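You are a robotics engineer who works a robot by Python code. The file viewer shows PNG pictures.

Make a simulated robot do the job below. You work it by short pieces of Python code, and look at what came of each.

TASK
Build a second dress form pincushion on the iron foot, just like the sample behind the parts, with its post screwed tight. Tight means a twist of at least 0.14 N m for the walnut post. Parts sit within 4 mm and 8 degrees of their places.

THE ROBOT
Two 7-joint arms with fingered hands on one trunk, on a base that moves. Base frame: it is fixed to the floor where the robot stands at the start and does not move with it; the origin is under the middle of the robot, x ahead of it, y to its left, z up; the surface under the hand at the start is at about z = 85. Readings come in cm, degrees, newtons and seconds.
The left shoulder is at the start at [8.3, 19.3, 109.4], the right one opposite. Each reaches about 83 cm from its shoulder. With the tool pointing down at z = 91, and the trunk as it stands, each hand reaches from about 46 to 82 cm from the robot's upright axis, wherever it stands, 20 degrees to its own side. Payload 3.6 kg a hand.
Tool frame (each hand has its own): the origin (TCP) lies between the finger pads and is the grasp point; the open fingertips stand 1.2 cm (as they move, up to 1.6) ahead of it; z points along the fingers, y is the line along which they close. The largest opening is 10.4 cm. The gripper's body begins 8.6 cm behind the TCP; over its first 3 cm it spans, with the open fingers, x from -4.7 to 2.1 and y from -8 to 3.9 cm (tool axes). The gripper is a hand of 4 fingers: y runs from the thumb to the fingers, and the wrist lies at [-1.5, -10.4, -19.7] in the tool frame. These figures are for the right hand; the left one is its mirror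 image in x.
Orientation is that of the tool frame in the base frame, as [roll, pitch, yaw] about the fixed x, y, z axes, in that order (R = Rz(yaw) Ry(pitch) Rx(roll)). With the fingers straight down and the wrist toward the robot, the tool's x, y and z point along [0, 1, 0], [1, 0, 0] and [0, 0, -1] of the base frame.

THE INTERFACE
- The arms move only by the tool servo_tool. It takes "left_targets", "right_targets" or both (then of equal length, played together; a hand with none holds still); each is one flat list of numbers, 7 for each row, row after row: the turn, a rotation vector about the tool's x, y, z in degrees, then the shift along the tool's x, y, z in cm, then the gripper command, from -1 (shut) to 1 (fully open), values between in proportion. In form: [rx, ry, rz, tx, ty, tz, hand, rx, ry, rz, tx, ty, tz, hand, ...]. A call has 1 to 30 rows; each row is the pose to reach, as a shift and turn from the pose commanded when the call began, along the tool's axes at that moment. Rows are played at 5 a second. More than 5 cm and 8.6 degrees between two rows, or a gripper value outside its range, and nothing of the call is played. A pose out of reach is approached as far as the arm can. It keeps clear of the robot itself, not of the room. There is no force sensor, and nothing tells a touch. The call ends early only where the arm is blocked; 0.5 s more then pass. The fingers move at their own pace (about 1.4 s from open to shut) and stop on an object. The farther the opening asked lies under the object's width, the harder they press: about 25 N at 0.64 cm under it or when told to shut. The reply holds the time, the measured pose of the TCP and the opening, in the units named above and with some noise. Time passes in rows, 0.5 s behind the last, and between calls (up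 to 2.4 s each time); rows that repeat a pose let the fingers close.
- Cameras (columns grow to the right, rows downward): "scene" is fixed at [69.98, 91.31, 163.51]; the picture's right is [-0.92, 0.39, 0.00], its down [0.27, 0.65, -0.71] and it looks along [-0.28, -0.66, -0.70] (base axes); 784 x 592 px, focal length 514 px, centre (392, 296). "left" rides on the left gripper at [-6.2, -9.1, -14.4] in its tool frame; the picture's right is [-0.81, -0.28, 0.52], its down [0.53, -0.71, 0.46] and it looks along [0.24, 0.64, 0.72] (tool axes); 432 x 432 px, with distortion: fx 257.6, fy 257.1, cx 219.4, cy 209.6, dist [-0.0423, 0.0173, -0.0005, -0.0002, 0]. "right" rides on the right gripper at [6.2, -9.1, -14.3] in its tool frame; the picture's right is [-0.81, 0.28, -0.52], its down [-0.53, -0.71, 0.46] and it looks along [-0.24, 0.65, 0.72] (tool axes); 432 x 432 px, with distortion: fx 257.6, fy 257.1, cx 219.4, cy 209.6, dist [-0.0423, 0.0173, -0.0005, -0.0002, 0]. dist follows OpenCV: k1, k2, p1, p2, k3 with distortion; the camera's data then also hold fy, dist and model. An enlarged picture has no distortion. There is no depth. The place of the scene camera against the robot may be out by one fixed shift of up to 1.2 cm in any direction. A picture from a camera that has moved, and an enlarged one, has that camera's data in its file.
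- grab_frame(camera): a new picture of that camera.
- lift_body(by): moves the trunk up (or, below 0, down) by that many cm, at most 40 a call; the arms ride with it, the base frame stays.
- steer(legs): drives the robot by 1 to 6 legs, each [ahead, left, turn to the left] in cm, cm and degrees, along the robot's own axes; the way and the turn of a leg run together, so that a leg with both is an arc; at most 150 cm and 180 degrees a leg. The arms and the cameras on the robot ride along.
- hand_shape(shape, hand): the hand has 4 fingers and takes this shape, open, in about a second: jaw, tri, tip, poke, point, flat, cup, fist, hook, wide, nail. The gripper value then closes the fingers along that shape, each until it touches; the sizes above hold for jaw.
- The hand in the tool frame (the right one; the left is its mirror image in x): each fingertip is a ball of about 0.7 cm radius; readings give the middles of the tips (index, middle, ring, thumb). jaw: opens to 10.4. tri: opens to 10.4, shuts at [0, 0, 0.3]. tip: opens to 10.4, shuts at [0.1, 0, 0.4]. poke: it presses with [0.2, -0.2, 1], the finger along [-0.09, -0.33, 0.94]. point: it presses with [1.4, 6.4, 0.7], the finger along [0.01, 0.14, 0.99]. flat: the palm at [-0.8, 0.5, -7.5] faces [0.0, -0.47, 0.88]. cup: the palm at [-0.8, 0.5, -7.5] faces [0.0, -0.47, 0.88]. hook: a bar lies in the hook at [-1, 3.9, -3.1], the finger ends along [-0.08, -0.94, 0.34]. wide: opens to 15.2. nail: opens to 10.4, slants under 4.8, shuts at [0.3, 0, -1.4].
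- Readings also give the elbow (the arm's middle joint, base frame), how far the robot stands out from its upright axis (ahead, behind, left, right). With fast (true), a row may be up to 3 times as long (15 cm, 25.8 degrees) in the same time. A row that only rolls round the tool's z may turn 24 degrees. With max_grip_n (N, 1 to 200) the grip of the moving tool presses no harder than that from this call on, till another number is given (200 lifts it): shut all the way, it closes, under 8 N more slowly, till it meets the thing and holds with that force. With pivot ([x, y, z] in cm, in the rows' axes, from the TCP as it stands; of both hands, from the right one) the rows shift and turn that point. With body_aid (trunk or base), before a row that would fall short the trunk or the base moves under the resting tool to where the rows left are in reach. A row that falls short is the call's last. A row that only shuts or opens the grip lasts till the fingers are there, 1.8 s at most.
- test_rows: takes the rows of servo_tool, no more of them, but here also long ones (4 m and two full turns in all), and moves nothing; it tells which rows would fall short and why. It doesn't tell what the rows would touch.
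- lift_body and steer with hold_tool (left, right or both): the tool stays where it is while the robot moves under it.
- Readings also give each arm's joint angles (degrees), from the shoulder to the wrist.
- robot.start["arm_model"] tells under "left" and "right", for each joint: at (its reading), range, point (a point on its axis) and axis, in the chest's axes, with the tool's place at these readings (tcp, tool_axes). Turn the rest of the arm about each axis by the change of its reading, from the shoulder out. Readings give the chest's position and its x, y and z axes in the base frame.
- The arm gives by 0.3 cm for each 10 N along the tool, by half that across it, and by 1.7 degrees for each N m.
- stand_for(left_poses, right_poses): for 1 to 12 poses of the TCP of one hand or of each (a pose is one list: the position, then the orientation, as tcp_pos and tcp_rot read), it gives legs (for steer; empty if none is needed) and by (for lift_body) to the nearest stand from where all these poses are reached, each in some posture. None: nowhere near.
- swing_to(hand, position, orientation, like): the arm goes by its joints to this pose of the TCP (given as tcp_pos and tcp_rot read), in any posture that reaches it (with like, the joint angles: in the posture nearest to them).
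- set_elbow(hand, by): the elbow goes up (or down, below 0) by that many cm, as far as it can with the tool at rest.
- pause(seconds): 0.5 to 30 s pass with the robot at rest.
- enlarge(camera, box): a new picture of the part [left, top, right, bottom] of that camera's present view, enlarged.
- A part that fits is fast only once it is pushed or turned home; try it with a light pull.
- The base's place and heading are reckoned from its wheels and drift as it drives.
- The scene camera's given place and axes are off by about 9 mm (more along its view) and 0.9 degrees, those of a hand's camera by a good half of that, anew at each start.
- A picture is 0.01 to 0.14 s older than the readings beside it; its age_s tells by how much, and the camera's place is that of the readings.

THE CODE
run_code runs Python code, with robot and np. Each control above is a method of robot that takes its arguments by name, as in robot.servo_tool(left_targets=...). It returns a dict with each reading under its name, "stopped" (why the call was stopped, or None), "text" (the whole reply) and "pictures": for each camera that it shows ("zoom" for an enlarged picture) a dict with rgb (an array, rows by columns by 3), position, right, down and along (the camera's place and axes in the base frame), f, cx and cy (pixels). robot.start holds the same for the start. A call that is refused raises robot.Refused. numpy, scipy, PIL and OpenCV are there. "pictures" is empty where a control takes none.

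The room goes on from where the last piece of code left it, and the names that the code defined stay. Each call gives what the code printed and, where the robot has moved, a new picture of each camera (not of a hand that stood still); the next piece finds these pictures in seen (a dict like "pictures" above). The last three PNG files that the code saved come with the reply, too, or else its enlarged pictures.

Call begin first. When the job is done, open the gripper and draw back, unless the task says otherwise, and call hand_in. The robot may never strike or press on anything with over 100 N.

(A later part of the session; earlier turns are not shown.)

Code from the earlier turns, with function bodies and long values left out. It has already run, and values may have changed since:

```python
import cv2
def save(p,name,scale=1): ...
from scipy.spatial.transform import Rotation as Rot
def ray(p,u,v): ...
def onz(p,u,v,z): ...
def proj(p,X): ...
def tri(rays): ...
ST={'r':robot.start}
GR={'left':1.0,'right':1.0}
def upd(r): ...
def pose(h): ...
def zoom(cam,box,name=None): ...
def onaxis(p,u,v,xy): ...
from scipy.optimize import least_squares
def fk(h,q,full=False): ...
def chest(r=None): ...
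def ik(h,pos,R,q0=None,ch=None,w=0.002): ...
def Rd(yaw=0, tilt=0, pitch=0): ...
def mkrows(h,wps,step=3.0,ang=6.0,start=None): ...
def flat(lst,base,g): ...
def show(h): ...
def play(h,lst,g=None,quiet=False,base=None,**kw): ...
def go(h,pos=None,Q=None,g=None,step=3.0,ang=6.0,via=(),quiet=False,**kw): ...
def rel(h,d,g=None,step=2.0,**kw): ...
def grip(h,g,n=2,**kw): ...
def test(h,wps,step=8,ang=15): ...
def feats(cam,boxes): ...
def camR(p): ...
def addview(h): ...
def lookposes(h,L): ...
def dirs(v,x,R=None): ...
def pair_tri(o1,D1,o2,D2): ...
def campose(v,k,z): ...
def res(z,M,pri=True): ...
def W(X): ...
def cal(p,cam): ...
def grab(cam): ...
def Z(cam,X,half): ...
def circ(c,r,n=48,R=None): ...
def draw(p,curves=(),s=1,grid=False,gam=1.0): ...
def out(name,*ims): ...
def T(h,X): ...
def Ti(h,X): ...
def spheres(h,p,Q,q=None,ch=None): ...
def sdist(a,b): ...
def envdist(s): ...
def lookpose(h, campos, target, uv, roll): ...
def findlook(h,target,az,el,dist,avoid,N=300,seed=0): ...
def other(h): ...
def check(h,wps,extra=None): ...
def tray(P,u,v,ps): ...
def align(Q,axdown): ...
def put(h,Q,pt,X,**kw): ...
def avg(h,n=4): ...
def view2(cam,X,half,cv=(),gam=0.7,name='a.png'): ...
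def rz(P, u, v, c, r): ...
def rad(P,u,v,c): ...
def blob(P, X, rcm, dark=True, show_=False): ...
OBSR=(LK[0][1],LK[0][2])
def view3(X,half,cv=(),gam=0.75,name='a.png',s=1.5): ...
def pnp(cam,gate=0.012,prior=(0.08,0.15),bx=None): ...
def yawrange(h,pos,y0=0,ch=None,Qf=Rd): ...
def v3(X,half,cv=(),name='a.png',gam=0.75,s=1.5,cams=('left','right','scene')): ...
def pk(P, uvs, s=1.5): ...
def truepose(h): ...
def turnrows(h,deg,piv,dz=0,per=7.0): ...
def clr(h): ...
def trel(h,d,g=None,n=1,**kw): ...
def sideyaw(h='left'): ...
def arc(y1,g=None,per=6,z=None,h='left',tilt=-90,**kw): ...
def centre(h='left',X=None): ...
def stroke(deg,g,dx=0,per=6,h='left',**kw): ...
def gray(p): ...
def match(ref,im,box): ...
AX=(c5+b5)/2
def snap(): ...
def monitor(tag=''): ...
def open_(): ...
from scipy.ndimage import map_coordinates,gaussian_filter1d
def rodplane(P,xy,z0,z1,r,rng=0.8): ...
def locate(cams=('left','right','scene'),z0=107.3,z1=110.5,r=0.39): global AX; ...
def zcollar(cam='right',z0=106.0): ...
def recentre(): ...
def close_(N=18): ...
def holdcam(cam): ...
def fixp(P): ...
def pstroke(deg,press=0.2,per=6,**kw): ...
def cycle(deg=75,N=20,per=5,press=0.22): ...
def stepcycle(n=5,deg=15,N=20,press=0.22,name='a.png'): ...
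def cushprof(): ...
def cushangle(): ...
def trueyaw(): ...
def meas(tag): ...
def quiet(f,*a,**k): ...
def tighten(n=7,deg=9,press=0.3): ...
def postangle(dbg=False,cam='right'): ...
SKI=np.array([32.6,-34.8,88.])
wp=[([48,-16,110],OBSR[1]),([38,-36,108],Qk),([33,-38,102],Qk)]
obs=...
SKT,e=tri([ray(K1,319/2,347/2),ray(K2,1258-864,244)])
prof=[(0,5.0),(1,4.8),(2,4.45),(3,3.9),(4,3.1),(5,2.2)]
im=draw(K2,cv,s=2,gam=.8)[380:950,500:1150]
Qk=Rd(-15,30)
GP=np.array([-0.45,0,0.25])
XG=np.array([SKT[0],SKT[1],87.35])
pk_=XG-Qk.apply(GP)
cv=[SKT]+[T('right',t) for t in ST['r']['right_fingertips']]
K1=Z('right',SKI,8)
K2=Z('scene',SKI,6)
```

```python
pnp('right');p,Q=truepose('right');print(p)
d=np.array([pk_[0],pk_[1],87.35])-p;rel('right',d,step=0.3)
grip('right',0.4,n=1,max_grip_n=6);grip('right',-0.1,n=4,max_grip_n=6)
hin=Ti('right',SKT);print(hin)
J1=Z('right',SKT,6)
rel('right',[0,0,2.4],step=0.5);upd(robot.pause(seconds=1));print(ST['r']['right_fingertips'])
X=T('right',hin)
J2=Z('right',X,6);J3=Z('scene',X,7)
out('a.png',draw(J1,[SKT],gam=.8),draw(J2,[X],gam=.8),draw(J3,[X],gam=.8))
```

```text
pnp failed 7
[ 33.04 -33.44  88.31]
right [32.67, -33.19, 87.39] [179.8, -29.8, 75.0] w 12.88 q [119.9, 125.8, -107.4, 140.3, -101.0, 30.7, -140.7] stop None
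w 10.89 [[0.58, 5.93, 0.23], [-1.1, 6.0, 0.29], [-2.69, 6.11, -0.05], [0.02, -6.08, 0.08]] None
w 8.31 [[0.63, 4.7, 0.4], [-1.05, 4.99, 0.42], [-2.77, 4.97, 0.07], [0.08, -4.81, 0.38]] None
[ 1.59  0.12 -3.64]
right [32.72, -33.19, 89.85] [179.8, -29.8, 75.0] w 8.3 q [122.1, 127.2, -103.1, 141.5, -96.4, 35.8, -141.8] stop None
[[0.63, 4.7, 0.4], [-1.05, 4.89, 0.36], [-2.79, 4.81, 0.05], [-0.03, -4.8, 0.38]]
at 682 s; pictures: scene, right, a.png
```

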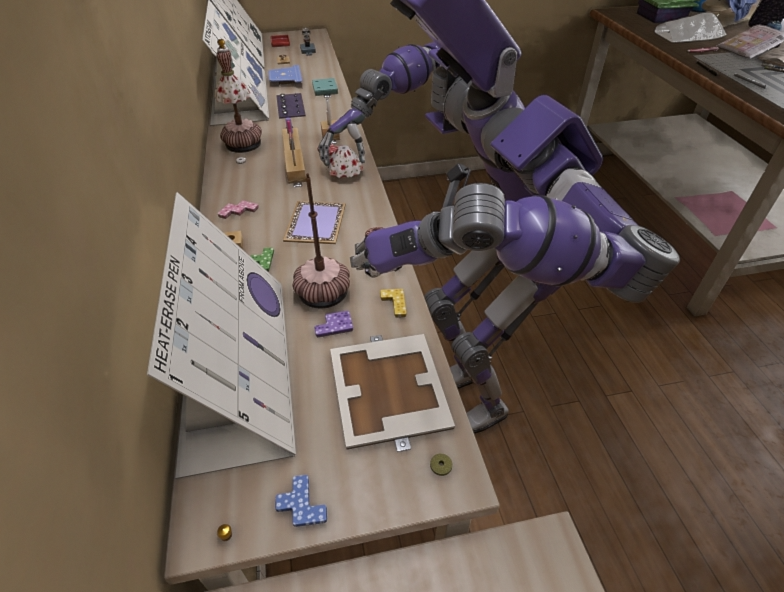

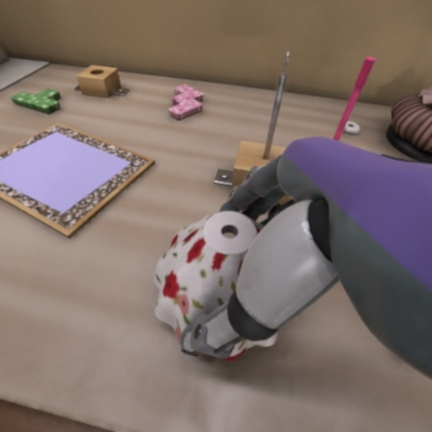

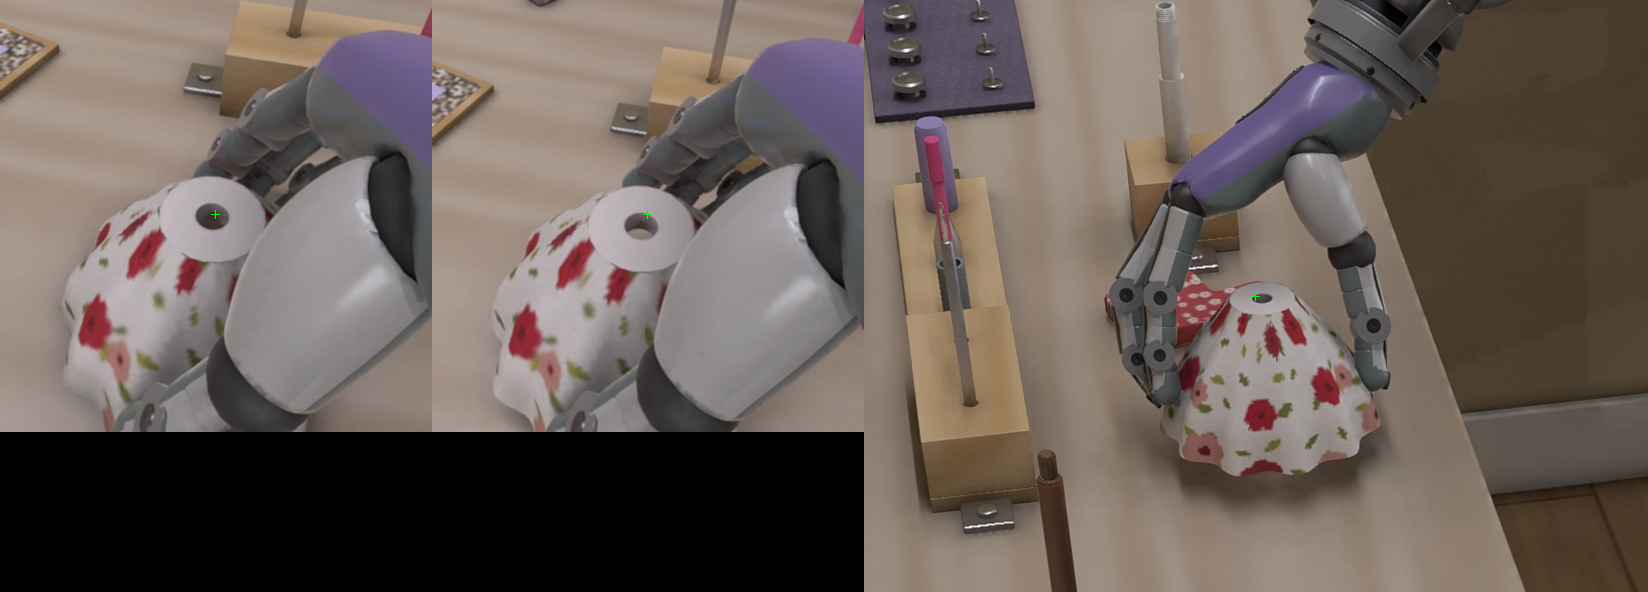

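```python
BOXH=[190,195,270,275]
def hsnap(): return cal(zoom('right',BOXH),'right')
h0=hsnap();upd(robot.pause(seconds=5));h1=hsnap()
print(match(gray(h0),gray(h1),(100,100,300,320)),ST['r']['right_fingertips'])
out('a.png',h0['rgb'],h1['rgb'])
```

```text
(array([3.34, 1.11], dtype=float32), 0.9924342632293701) [[0.5, 4.71, 0.39], [-1.05, 4.89, 0.36], [-2.79, 4.81, 0.05], [-0.03, -4.8, 0.38]]
at 687 s; pictures: scene, a.png
```

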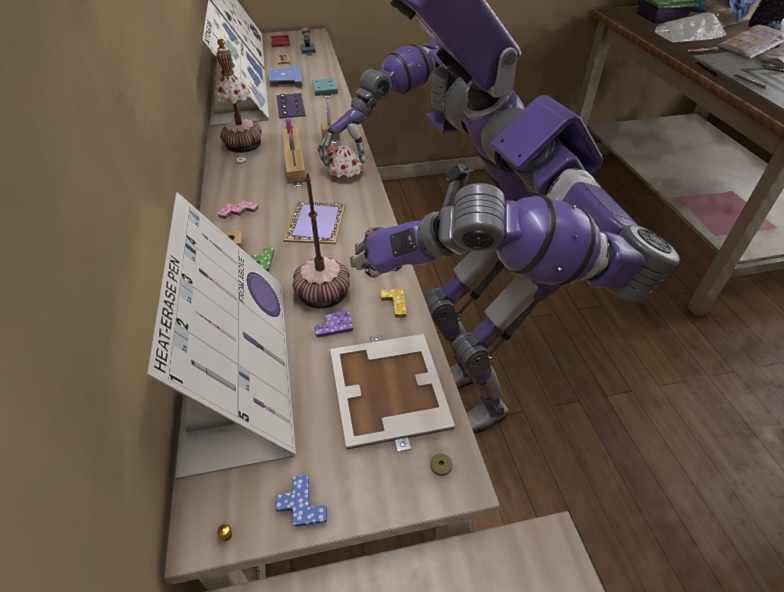

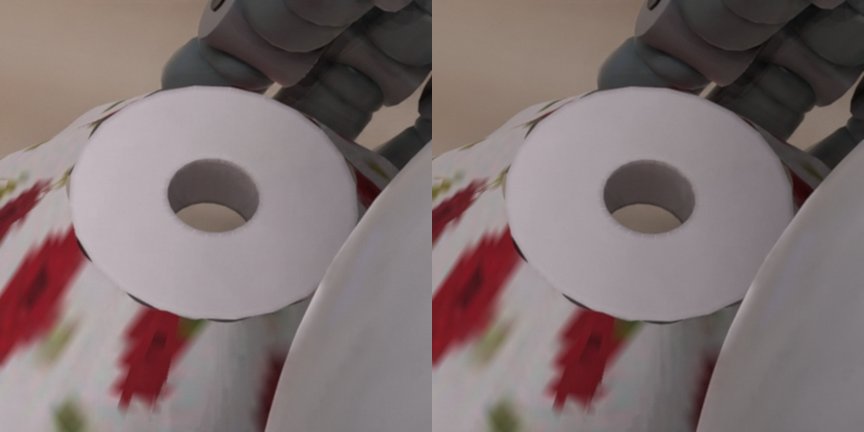

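```python
PTOP=np.array([AX[0],AX[1],114.4])
Qi=Rd(-10,30)
tp=PTOP+[0,0,7.5]-Qi.apply(hin)
wp=[(pose('right')[0]+[0,0,14],Qk),([42,-16,117],Qi),(tp,Qi),(tp-[0,0,15.5],Qi)]
go('left',[44,31,115],Rd(-15,-35));clr('left')
check('right',wp,obs);_=test('right',wp)
```

```text
left [44.1, 31.14, 115.06] [179.8, 35.0, 74.9] w 4.2 q [96.0, 76.7, -21.1, 97.7, 115.2, -90.4, 24.7] stop None
elbow [16.26, 49.52, 110.29] env 25.9 other 63.5
env 4.5 other 15.4 extra 5.7 ikerr 0.00 margin 2 [ 128.   20.  -82.  110. -124.   79.  -67.]
11 every row is in reach
right fingertips at the last pose, as now bent (base frame): [[57.1, 10.5, 102.6], [57.1, 9.2, 101.8], [56.7, 7.5, 101.3], [47.6, 11.7, 102.4]]
at 688 s; pictures: scene, left
```

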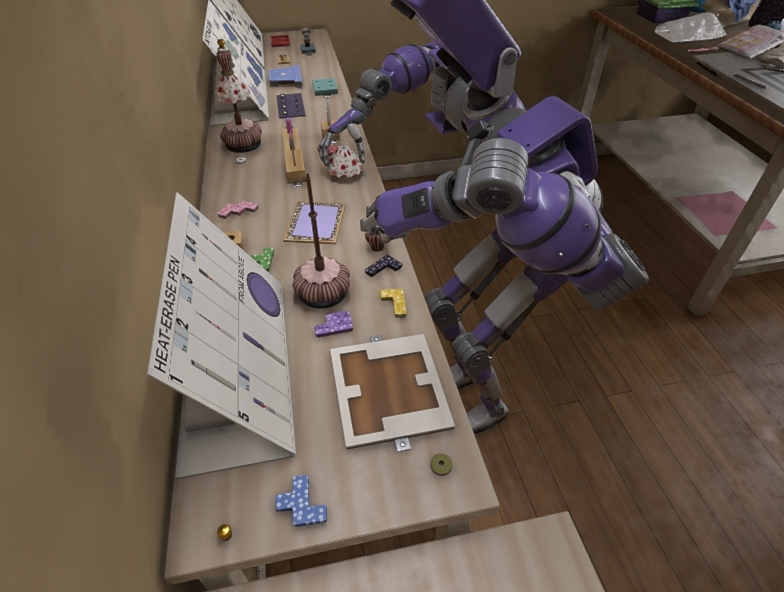

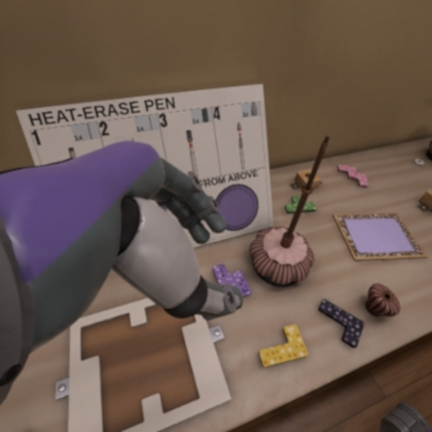

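```python
upd(robot.pause(seconds=0.5));holdcam('left');locate(('left','scene'),109,113)
PTOP=np.array([AX[0],AX[1],114.4])
Pt=v3(PTOP,2.5,[circ(PTOP,0.25),circ(PTOP-[0,0,0.8],0.39)],'b.png',cams=('left','scene'))
tp=PTOP+[0,0,8]-Qi.apply(hin)
go('right',tp,Qi,via=[wp[0],([42,-16,118.5],Qi)],step=2.5,ang=4);print(ST['r']['right_fingertips'])
upd(robot.pause(seconds=0.5));pnp('right')
h2=hsnap();print(match(gray(h0),gray(h2),(100,100,300,320)))
X=T('right',hin)
Pa=v3(X,2.5,[circ(X,1.49)]);Pc=v3(X-[0,0,4],7,[circ(X-[0,0,6.1],5),PTOP],'c.png')
```

```text
pnp left 585 rms 0.29 [-0.04  0.03  0.08  0.04 -0.02 -0.07]
axis [52.69 10.22] res [0. 0.]
right [52.23, 10.61, 118.88] [180.0, -30.4, 80.1] w 8.24 q [138.7, 14.0, -65.9, 95.3, -110.4, 91.3, -80.3] stop None
[[0.61, 4.76, 0.34], [-1.05, 4.89, 0.36], [-2.72, 4.79, 0.01], [0.09, -4.87, 0.28]]
pnp right 481 rms 0.32 [-0.06  0.03 -0.03 -0.08  0.04 -0.04]
(array([1.62, 0.35], dtype=float32), 0.9682467579841614)
at 695 s; pictures: scene, right, b.png, a.png, c.png
```

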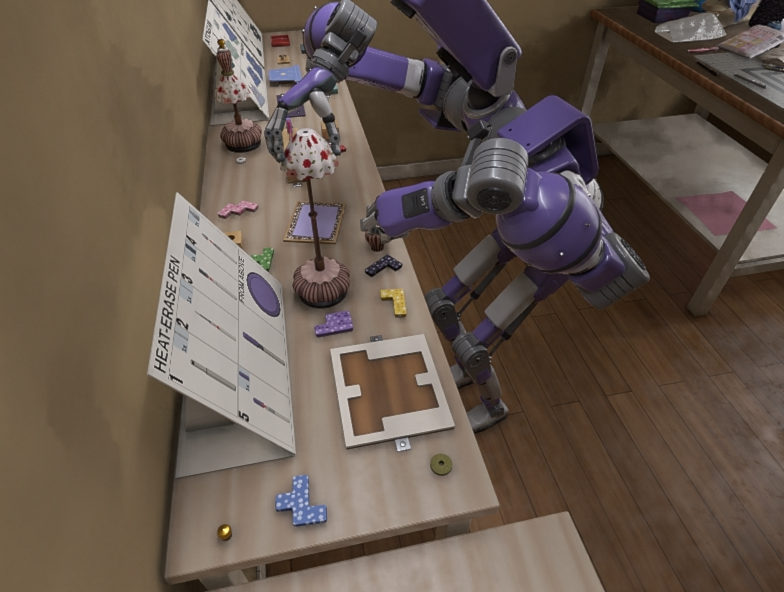

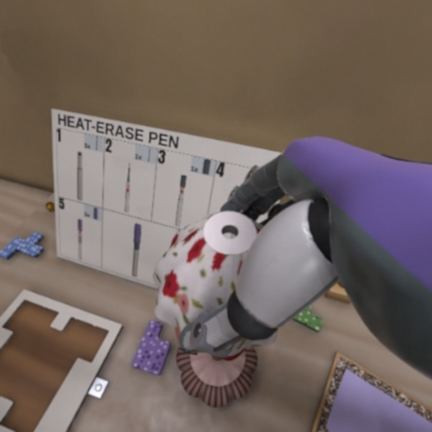

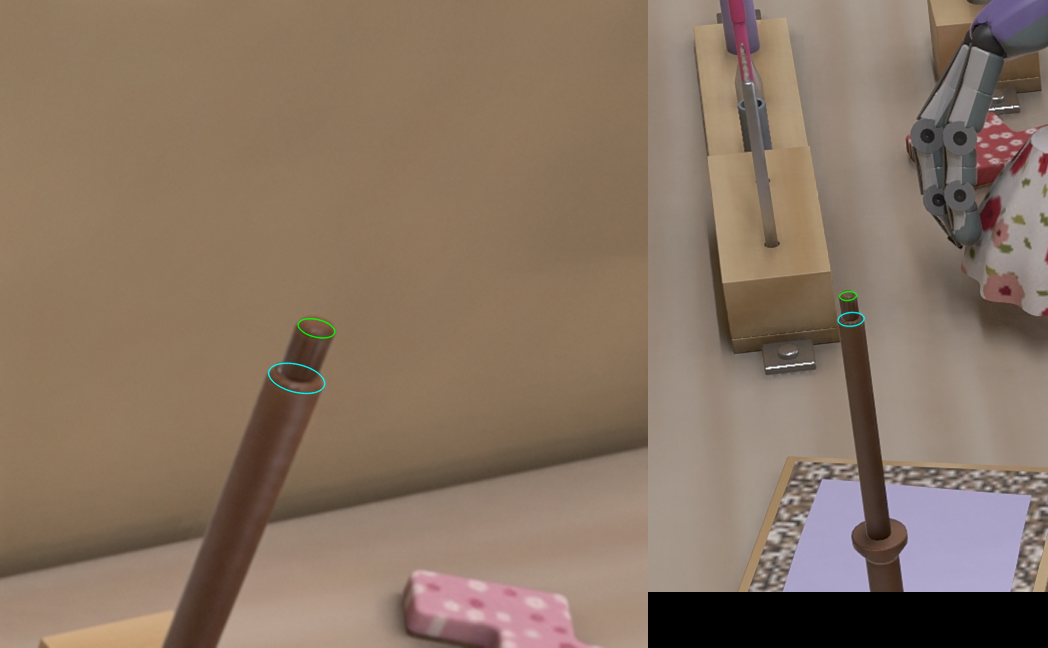

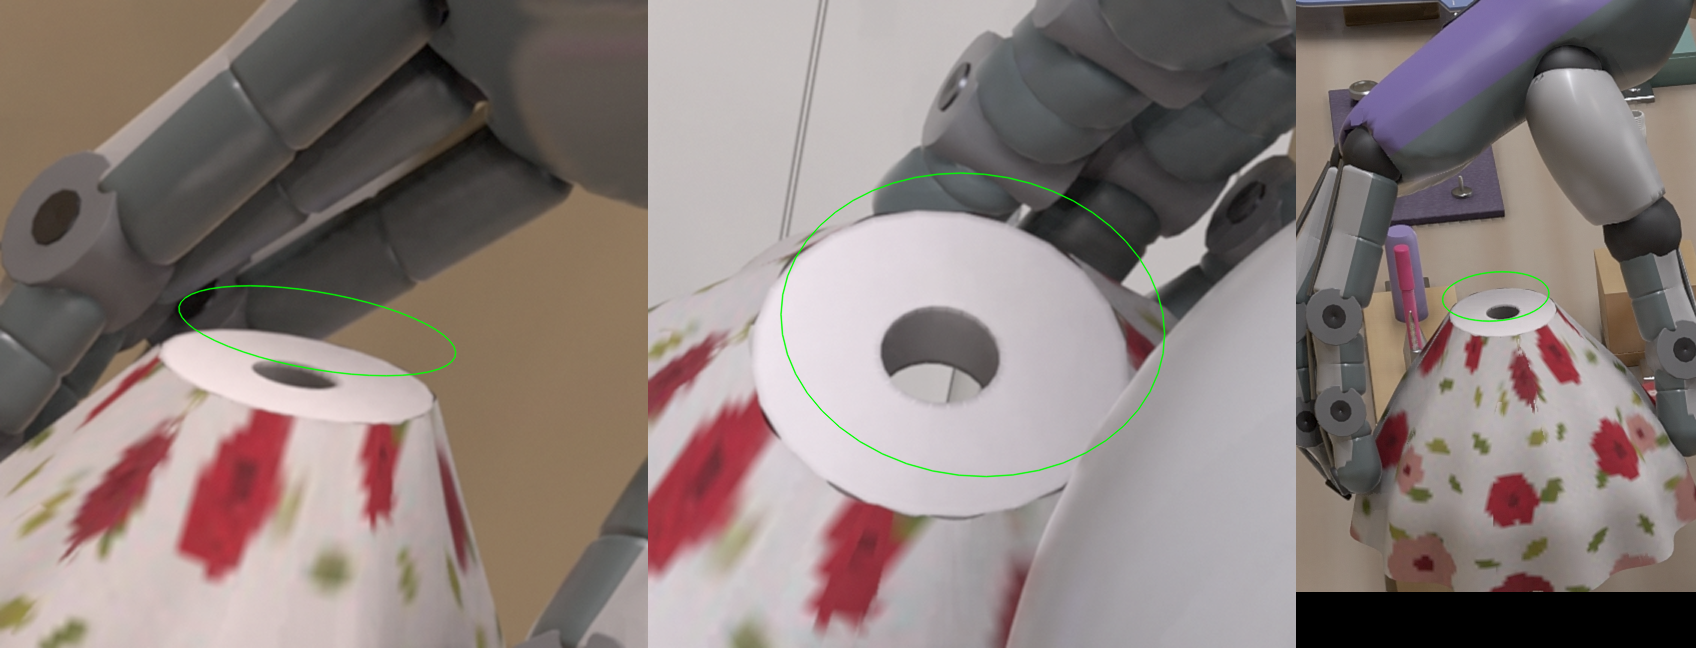

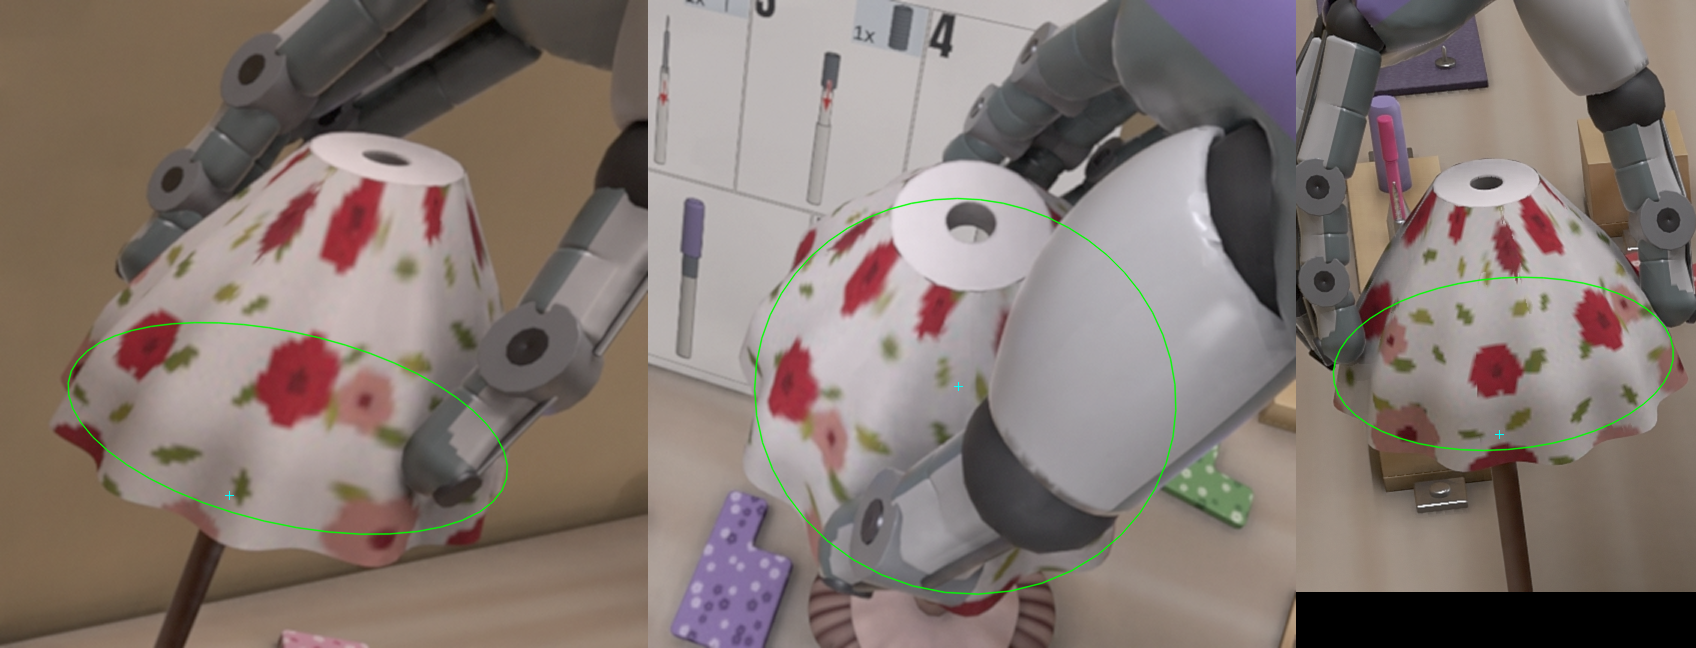

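```python
def Rn(t): return Rot.from_rotvec([-t[1],t[0],0],degrees=True)   # tilt toward +x, +y in degrees
def fitcirc(Ps,c,circs,t=(0,0),rng=(0.15,0.08,0.05),fixt=False):
    # circs: list of (radius, offset along the axis)
    w=np.r_[c,t].astype(float);a=np.linspace(0,2*np.pi,72,endpoint=False)
    def pts(w,r,o,a): return w[:3]+Rn(w[3:5]).apply(np.c_[r*np.cos(a),r*np.sin(a),o+0*a])
    for rg in rng:
        obs=[]
        for P in Ps:
            im=cv2.GaussianBlur(P['rgb'].astype(np.float32),(0,0),0.8);ppc=P['f']/((w[:3]-P['position'])@P['along'])
            for r,o in circs:
                uv=proj(P,pts(w,r,o,a));tg=proj(P,pts(w,r,o,a+1e-3))-uv;n=np.c_[tg[:,1],-tg[:,0]];n/=np.linalg.norm(n,axis=1)[:,None]
                s=np.arange(-max(2,rg*ppc),max(2,rg*ppc)+.01,0.25);q=uv[:,None]+s[None,:,None]*n[:,None]-0.5
                pr=np.stack([map_coordinates(im[:,:,k],[q[...,1],q[...,0]],order=1,mode='nearest') for k in range(3)],-1)
                g=np.linalg.norm(np.gradient(pr,axis=1),axis=2)*4;i=g.argmax(1);m=g.max(1);ok=(i>0)&(i<len(s)-1)&(m>4)
                obs.append((P,r,o,a[ok],(uv+s[i][:,None]*n)[ok],n[ok],ppc))
        f=lambda w:np.concatenate([np.einsum('ij,ij->i',proj(P,pts(w,r,o,aa))-u,n)/ppc/0.015 for P,r,o,aa,u,n,ppc in obs]+[(w[3:5]-t)*(100 if fixt else 0.05)])
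        w=least_squares(f,w,loss='cauchy').x
    e=f(w)[:-2];print('centre',w[:3],'tilt',w[3:5],'inliers',(abs(e)<1.5).sum(),len(e))
    return w[:3],w[3:5],[circ(w[:3]+Rn(w[3:5]).apply([0,0,o]),r,R=Rn(w[3:5])) for r,o in circs]
def mosaic(P,cv,name='a.png',gam=.75,s=1.5): out(name,*[draw(p,cv,gam=gam)[:,192:592] if p['cam']=='scene' else draw(p,cv,s=s,gam=gam) for p in P])
c0=pk(Pa,[(294,375),(940,356),(1502,313)])
cS,tS,cv=fitcirc(Pa,c0,[(1.48,0),(0.47,0)]);mosaic(Pa,cv);print(cS-PTOP)
```

```text
[ 52.16  10.32 122.39] [0.01 0.02 0.02]
centre [ 52.15  10.33 122.41] tilt [-0.46 -0.78] inliers 377 415
[-0.54  0.11  8.01]
at 695 s; pictures: a.png
```

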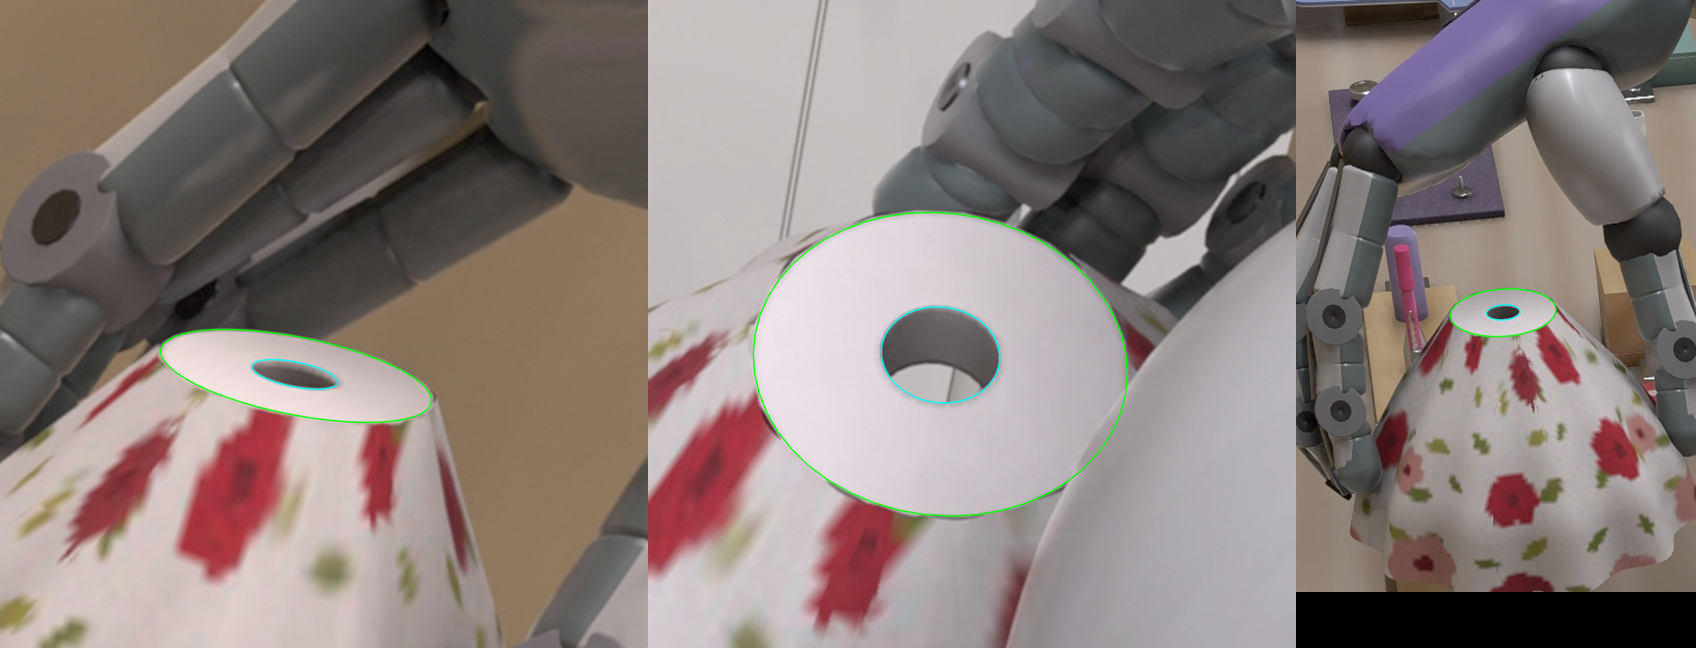

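```python
d=PTOP-cS;rel('right',[d[0],d[1],-0.5]);rel('right',[0,0,-6.0],step=1.0)
def remeasure(X,circs,h='right',half=2.5,name='a.png',t=(0,0),**k):
    upd(robot.pause(seconds=0.5));pnp(h);P=[fixp(Z(c,X,half)) for c in ('left','right','scene')]
    c,t,cv=fitcirc(P,X,circs,t=t,**k);mosaic(P,cv+[PTOP],name);print('offset',c-PTOP);return c,t
cS,tS=remeasure(PTOP+[0,0,1.5],[(1.48,0),(0.47,0)],rng=(0.3,0.15,0.08,0.05))
```

```text
right [52.87, 10.53, 118.03] [180.0, -30.4, 80.1] w 8.24 q [138.0, 14.3, -66.2, 95.1, -111.0, 90.6, -80.8] stop None
right [52.95, 10.56, 112.15] [-180.0, -30.5, 80.2] w 8.34 q [132.0, 16.9, -70.0, 102.7, -116.3, 87.5, -76.2] stop None
pnp right 511 rms 0.32 [-0.12  0.01 -0.02 -0.03  0.04  0.04]
centre [ 52.7   10.15 115.88] tilt [-0.47 -1.14] inliers 380 418
offset [ 0.01 -0.07  1.48]
at 698 s; pictures: scene, right, a.png
```

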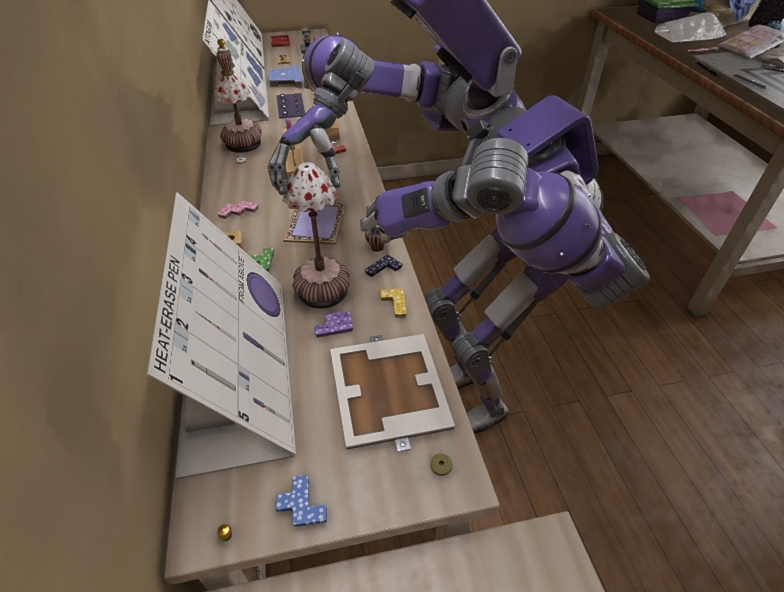

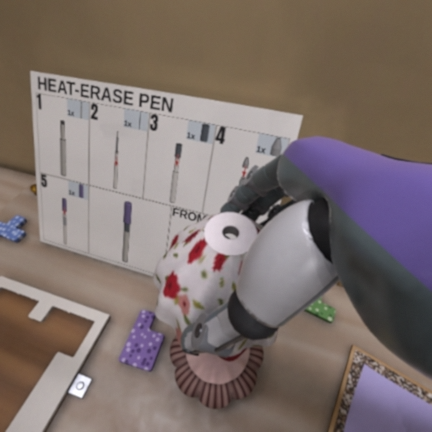

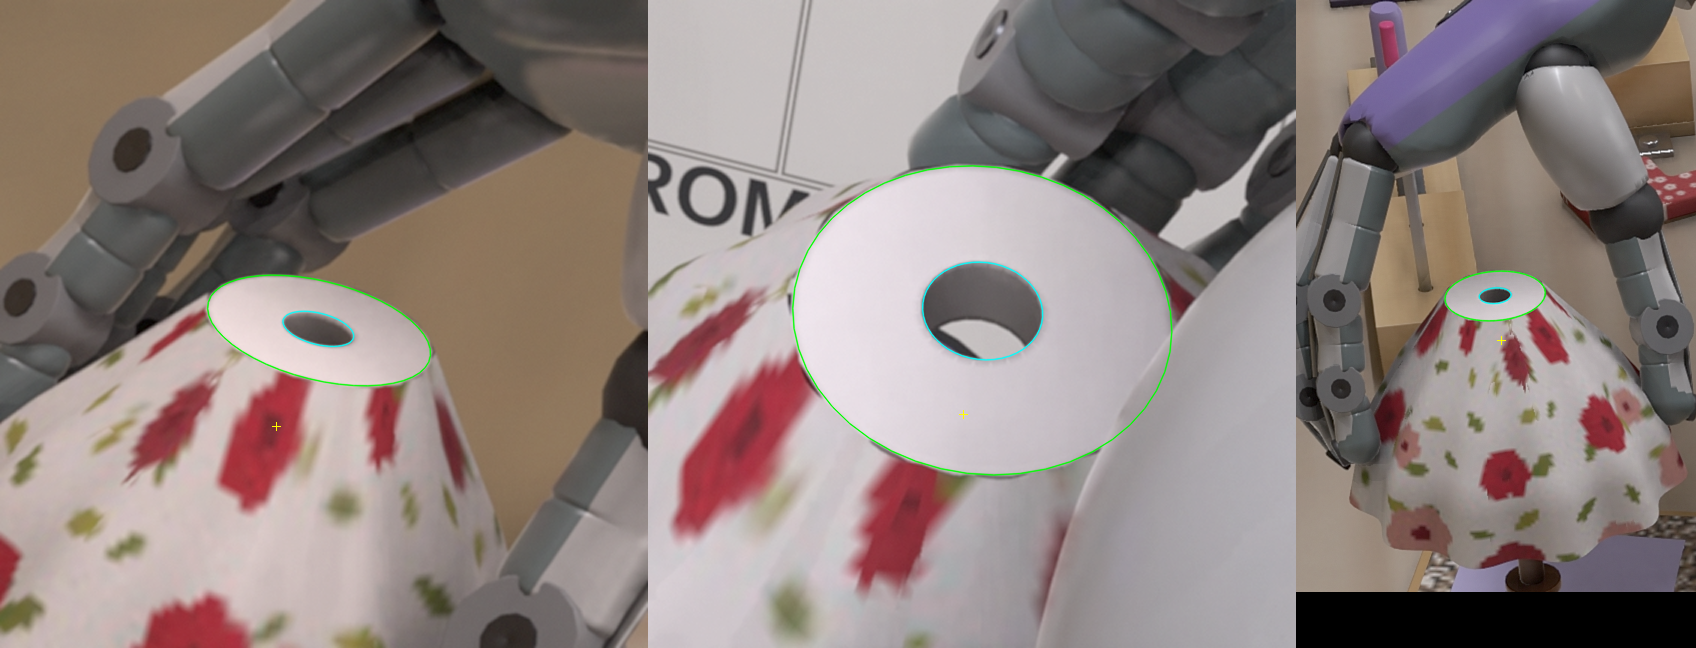

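```python
rel('right',[-0.01,0.06,-0.3]);rel('right',[0,0,-2.4],step=0.25)
cS,tS=remeasure(PTOP+[0,0,-1.22],[(1.48,0)],rng=(0.2,0.1,0.05),half=3)
```

```text
right [52.83, 10.47, 111.89] [179.9, -30.5, 80.2] w 8.34 q [131.7, 16.9, -70.2, 103.0, -116.6, 87.4, -75.9] stop None
right [52.85, 10.65, 109.54] [179.9, -30.5, 80.3] w 8.44 q [129.4, 17.5, -71.9, 105.0, -119.1, 86.1, -74.4] stop None
pnp right 543 rms 0.32 [ 0.07 -0.01  0.04  0.02  0.09  0.01]
centre [ 52.73  10.3  113.24] tilt [-0.61 -0.52] inliers 185 200
offset [ 0.04  0.08 -1.16]
at 701 s; pictures: scene, right, a.png
```

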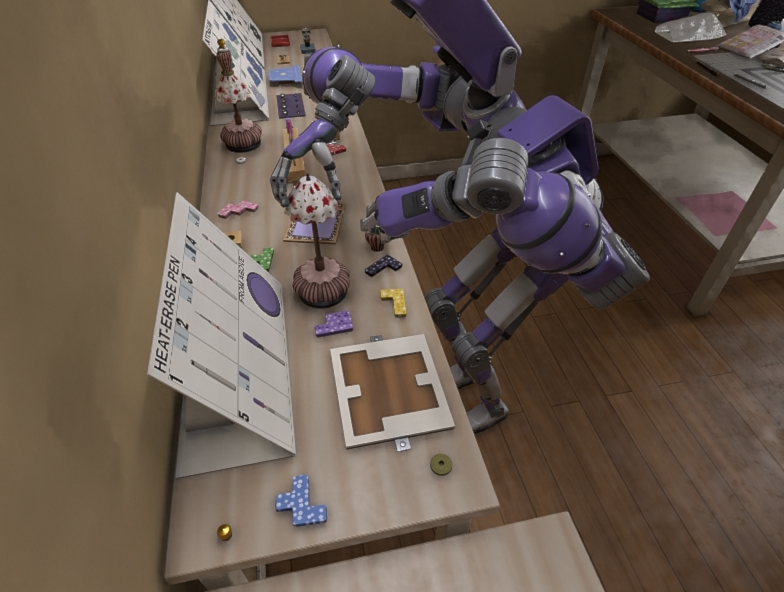

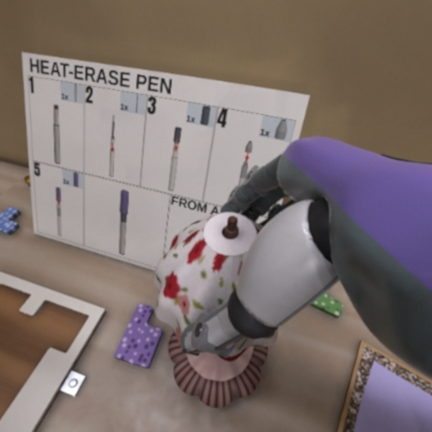

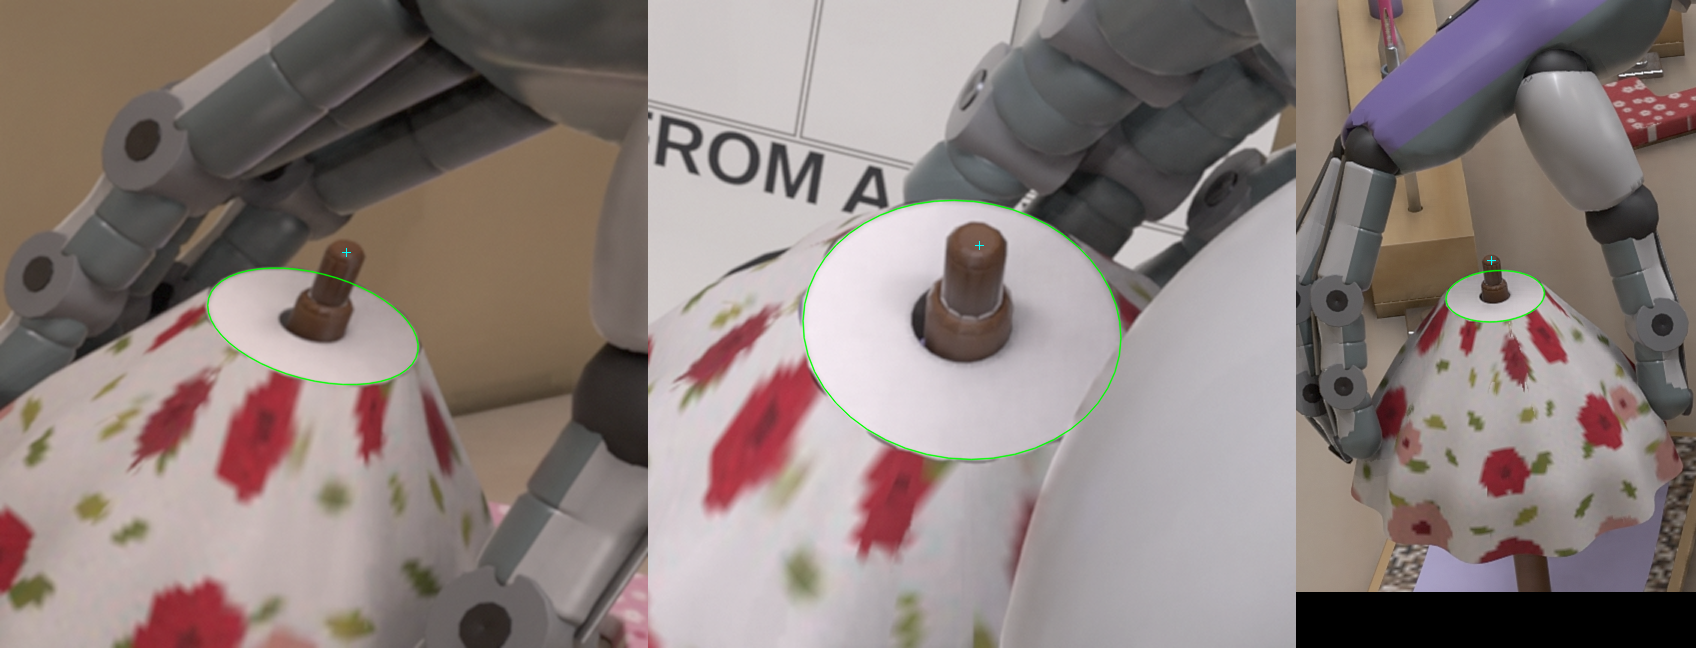

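```python
rel('right',[-0.04,-0.1,-0.3]);rel('right',[0,0,-3.0],step=0.5)
cS,tS=remeasure(PTOP+[0,0,-4.46],[(1.48,0)],rng=(0.2,0.1,0.05),half=6)
d=PTOP-cS
if np.hypot(d[0],d[1])<0.2 and abs(cS[2]-109.94)<0.2:
    rel('right',[d[0],d[1],-(cS[2]-106.75)],step=0.4)
    cS,tS=remeasure(np.array([AX[0],AX[1],106.75]),[(1.48,0)],rng=(0.3,0.1,0.05),half=8,name='b.png')
```

```text
right [52.87, 10.5, 109.21] [179.9, -30.5, 80.3] w 8.38 q [129.0, 17.9, -72.1, 105.7, -119.4, 85.9, -74.2] stop None
right [52.74, 10.46, 106.31] [179.8, -30.5, 80.3] w 8.59 q [126.1, 18.7, -74.3, 107.9, -122.8, 84.3, -72.4] stop None
pnp right 488 rms 0.33 [-0.09  0.   -0.08  0.08  0.05  0.02]
centre [ 52.77  10.24 109.86] tilt [-0.13  0.19] inliers 166 196
offset [ 0.08  0.02 -4.54]
right [52.74, 10.37, 103.02] [179.9, -30.4, 80.2] w 8.6 q [123.0, 19.6, -76.7, 110.1, -126.6, 82.7, -70.5] stop None
pnp right 438 rms 0.36 [-0.12 -0.05  0.08  0.   -0.03  0.01]
centre [ 52.67  10.19 106.79] tilt [-0.1   1.14] inliers 148 195
offset [-0.02 -0.03 -7.61]
at 706 s; pictures: scene, right, a.png, b.png
```

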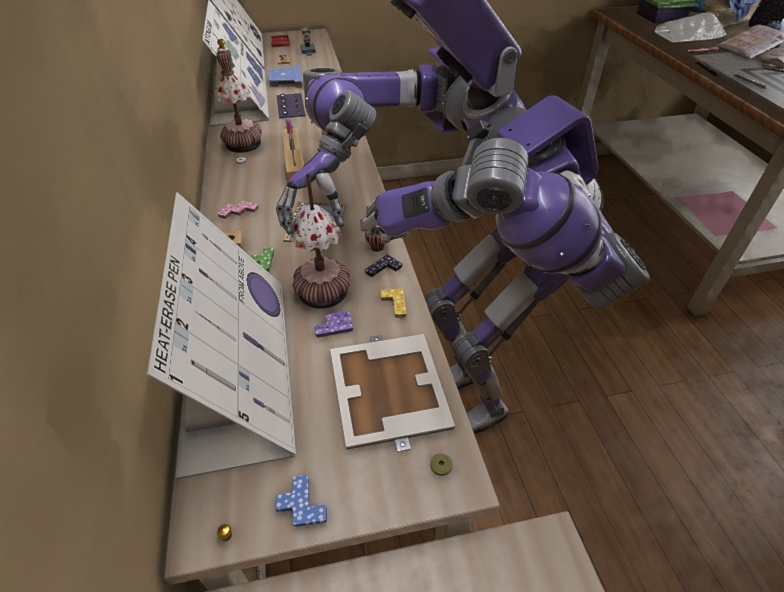

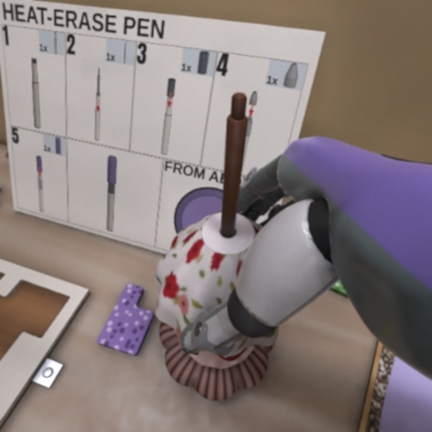

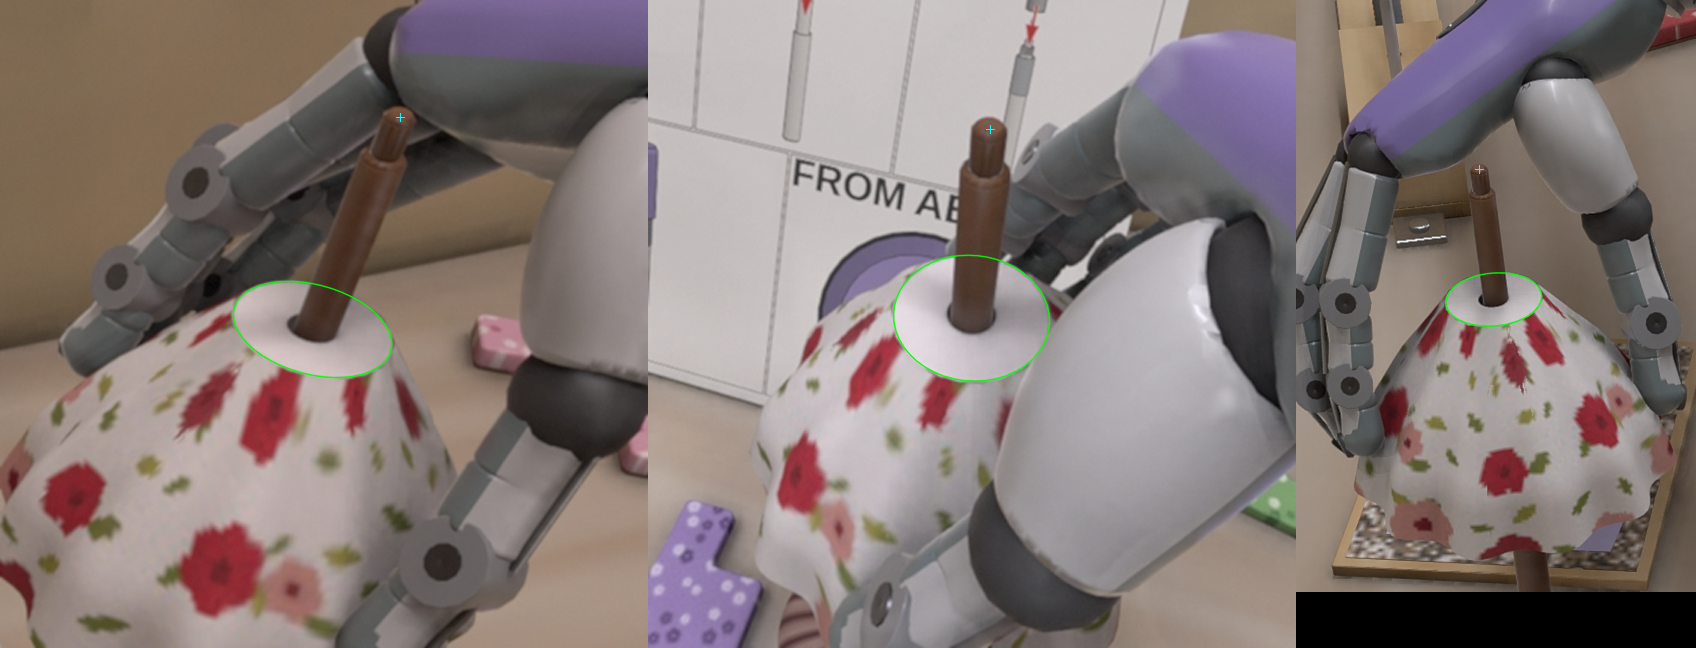

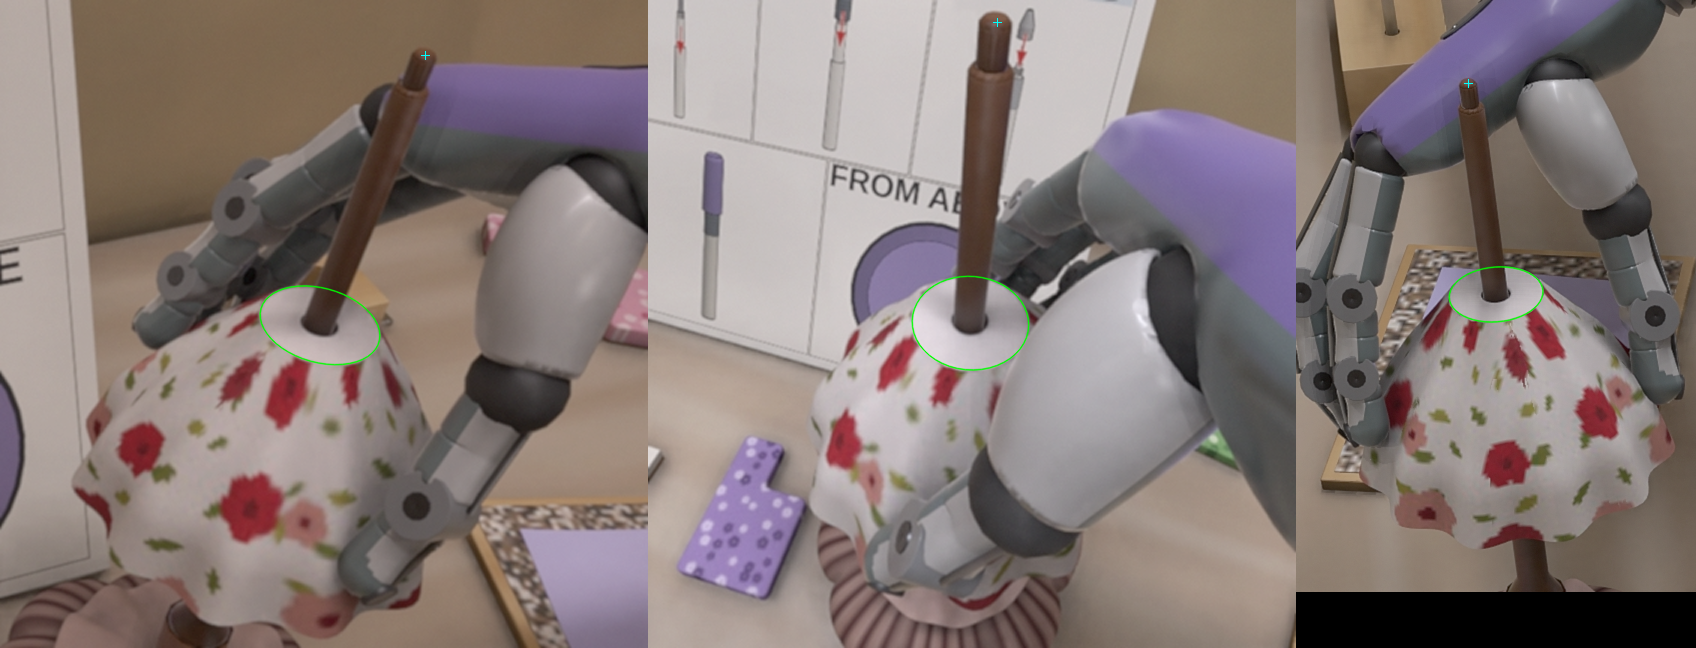

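```python
rel('right',[0,0,-0.3],step=0.15)
grip('right',0.75,n=2)
trel('right',[-1,0,-10],n=6)
cS,tS=remeasure(np.array([AX[0],AX[1],106.5]),[(1.48,0)],rng=(0.4,0.2,0.1,0.05),half=5,name='b.png')
```

```text
right [52.7, 10.35, 102.87] [179.8, -30.5, 80.3] w 8.6 q [122.7, 19.8, -76.9, 110.5, -126.9, 82.6, -70.3] stop None
w 13.39 [[0.64, 7.25, -0.7], [-1.1, 7.37, -0.48], [-2.79, 7.42, -0.89], [-0.02, -7.38, -0.7]] None
right [51.55, 4.54, 110.94] [179.8, -30.5, 80.2] w 13.39 q [129.6, 28.2, -68.5, 113.2, -114.2, 87.1, -76.9] stop None
pnp right 661 rms 0.30 [-0.01 -0.1   0.06  0.03 -0.01 -0.08]
centre [ 52.64  10.17 106.56] tilt [-0.22 -0.02] inliers 169 196
offset [-0.06 -0.05 -7.84]
at 711 s; pictures: scene, right, b.png
```

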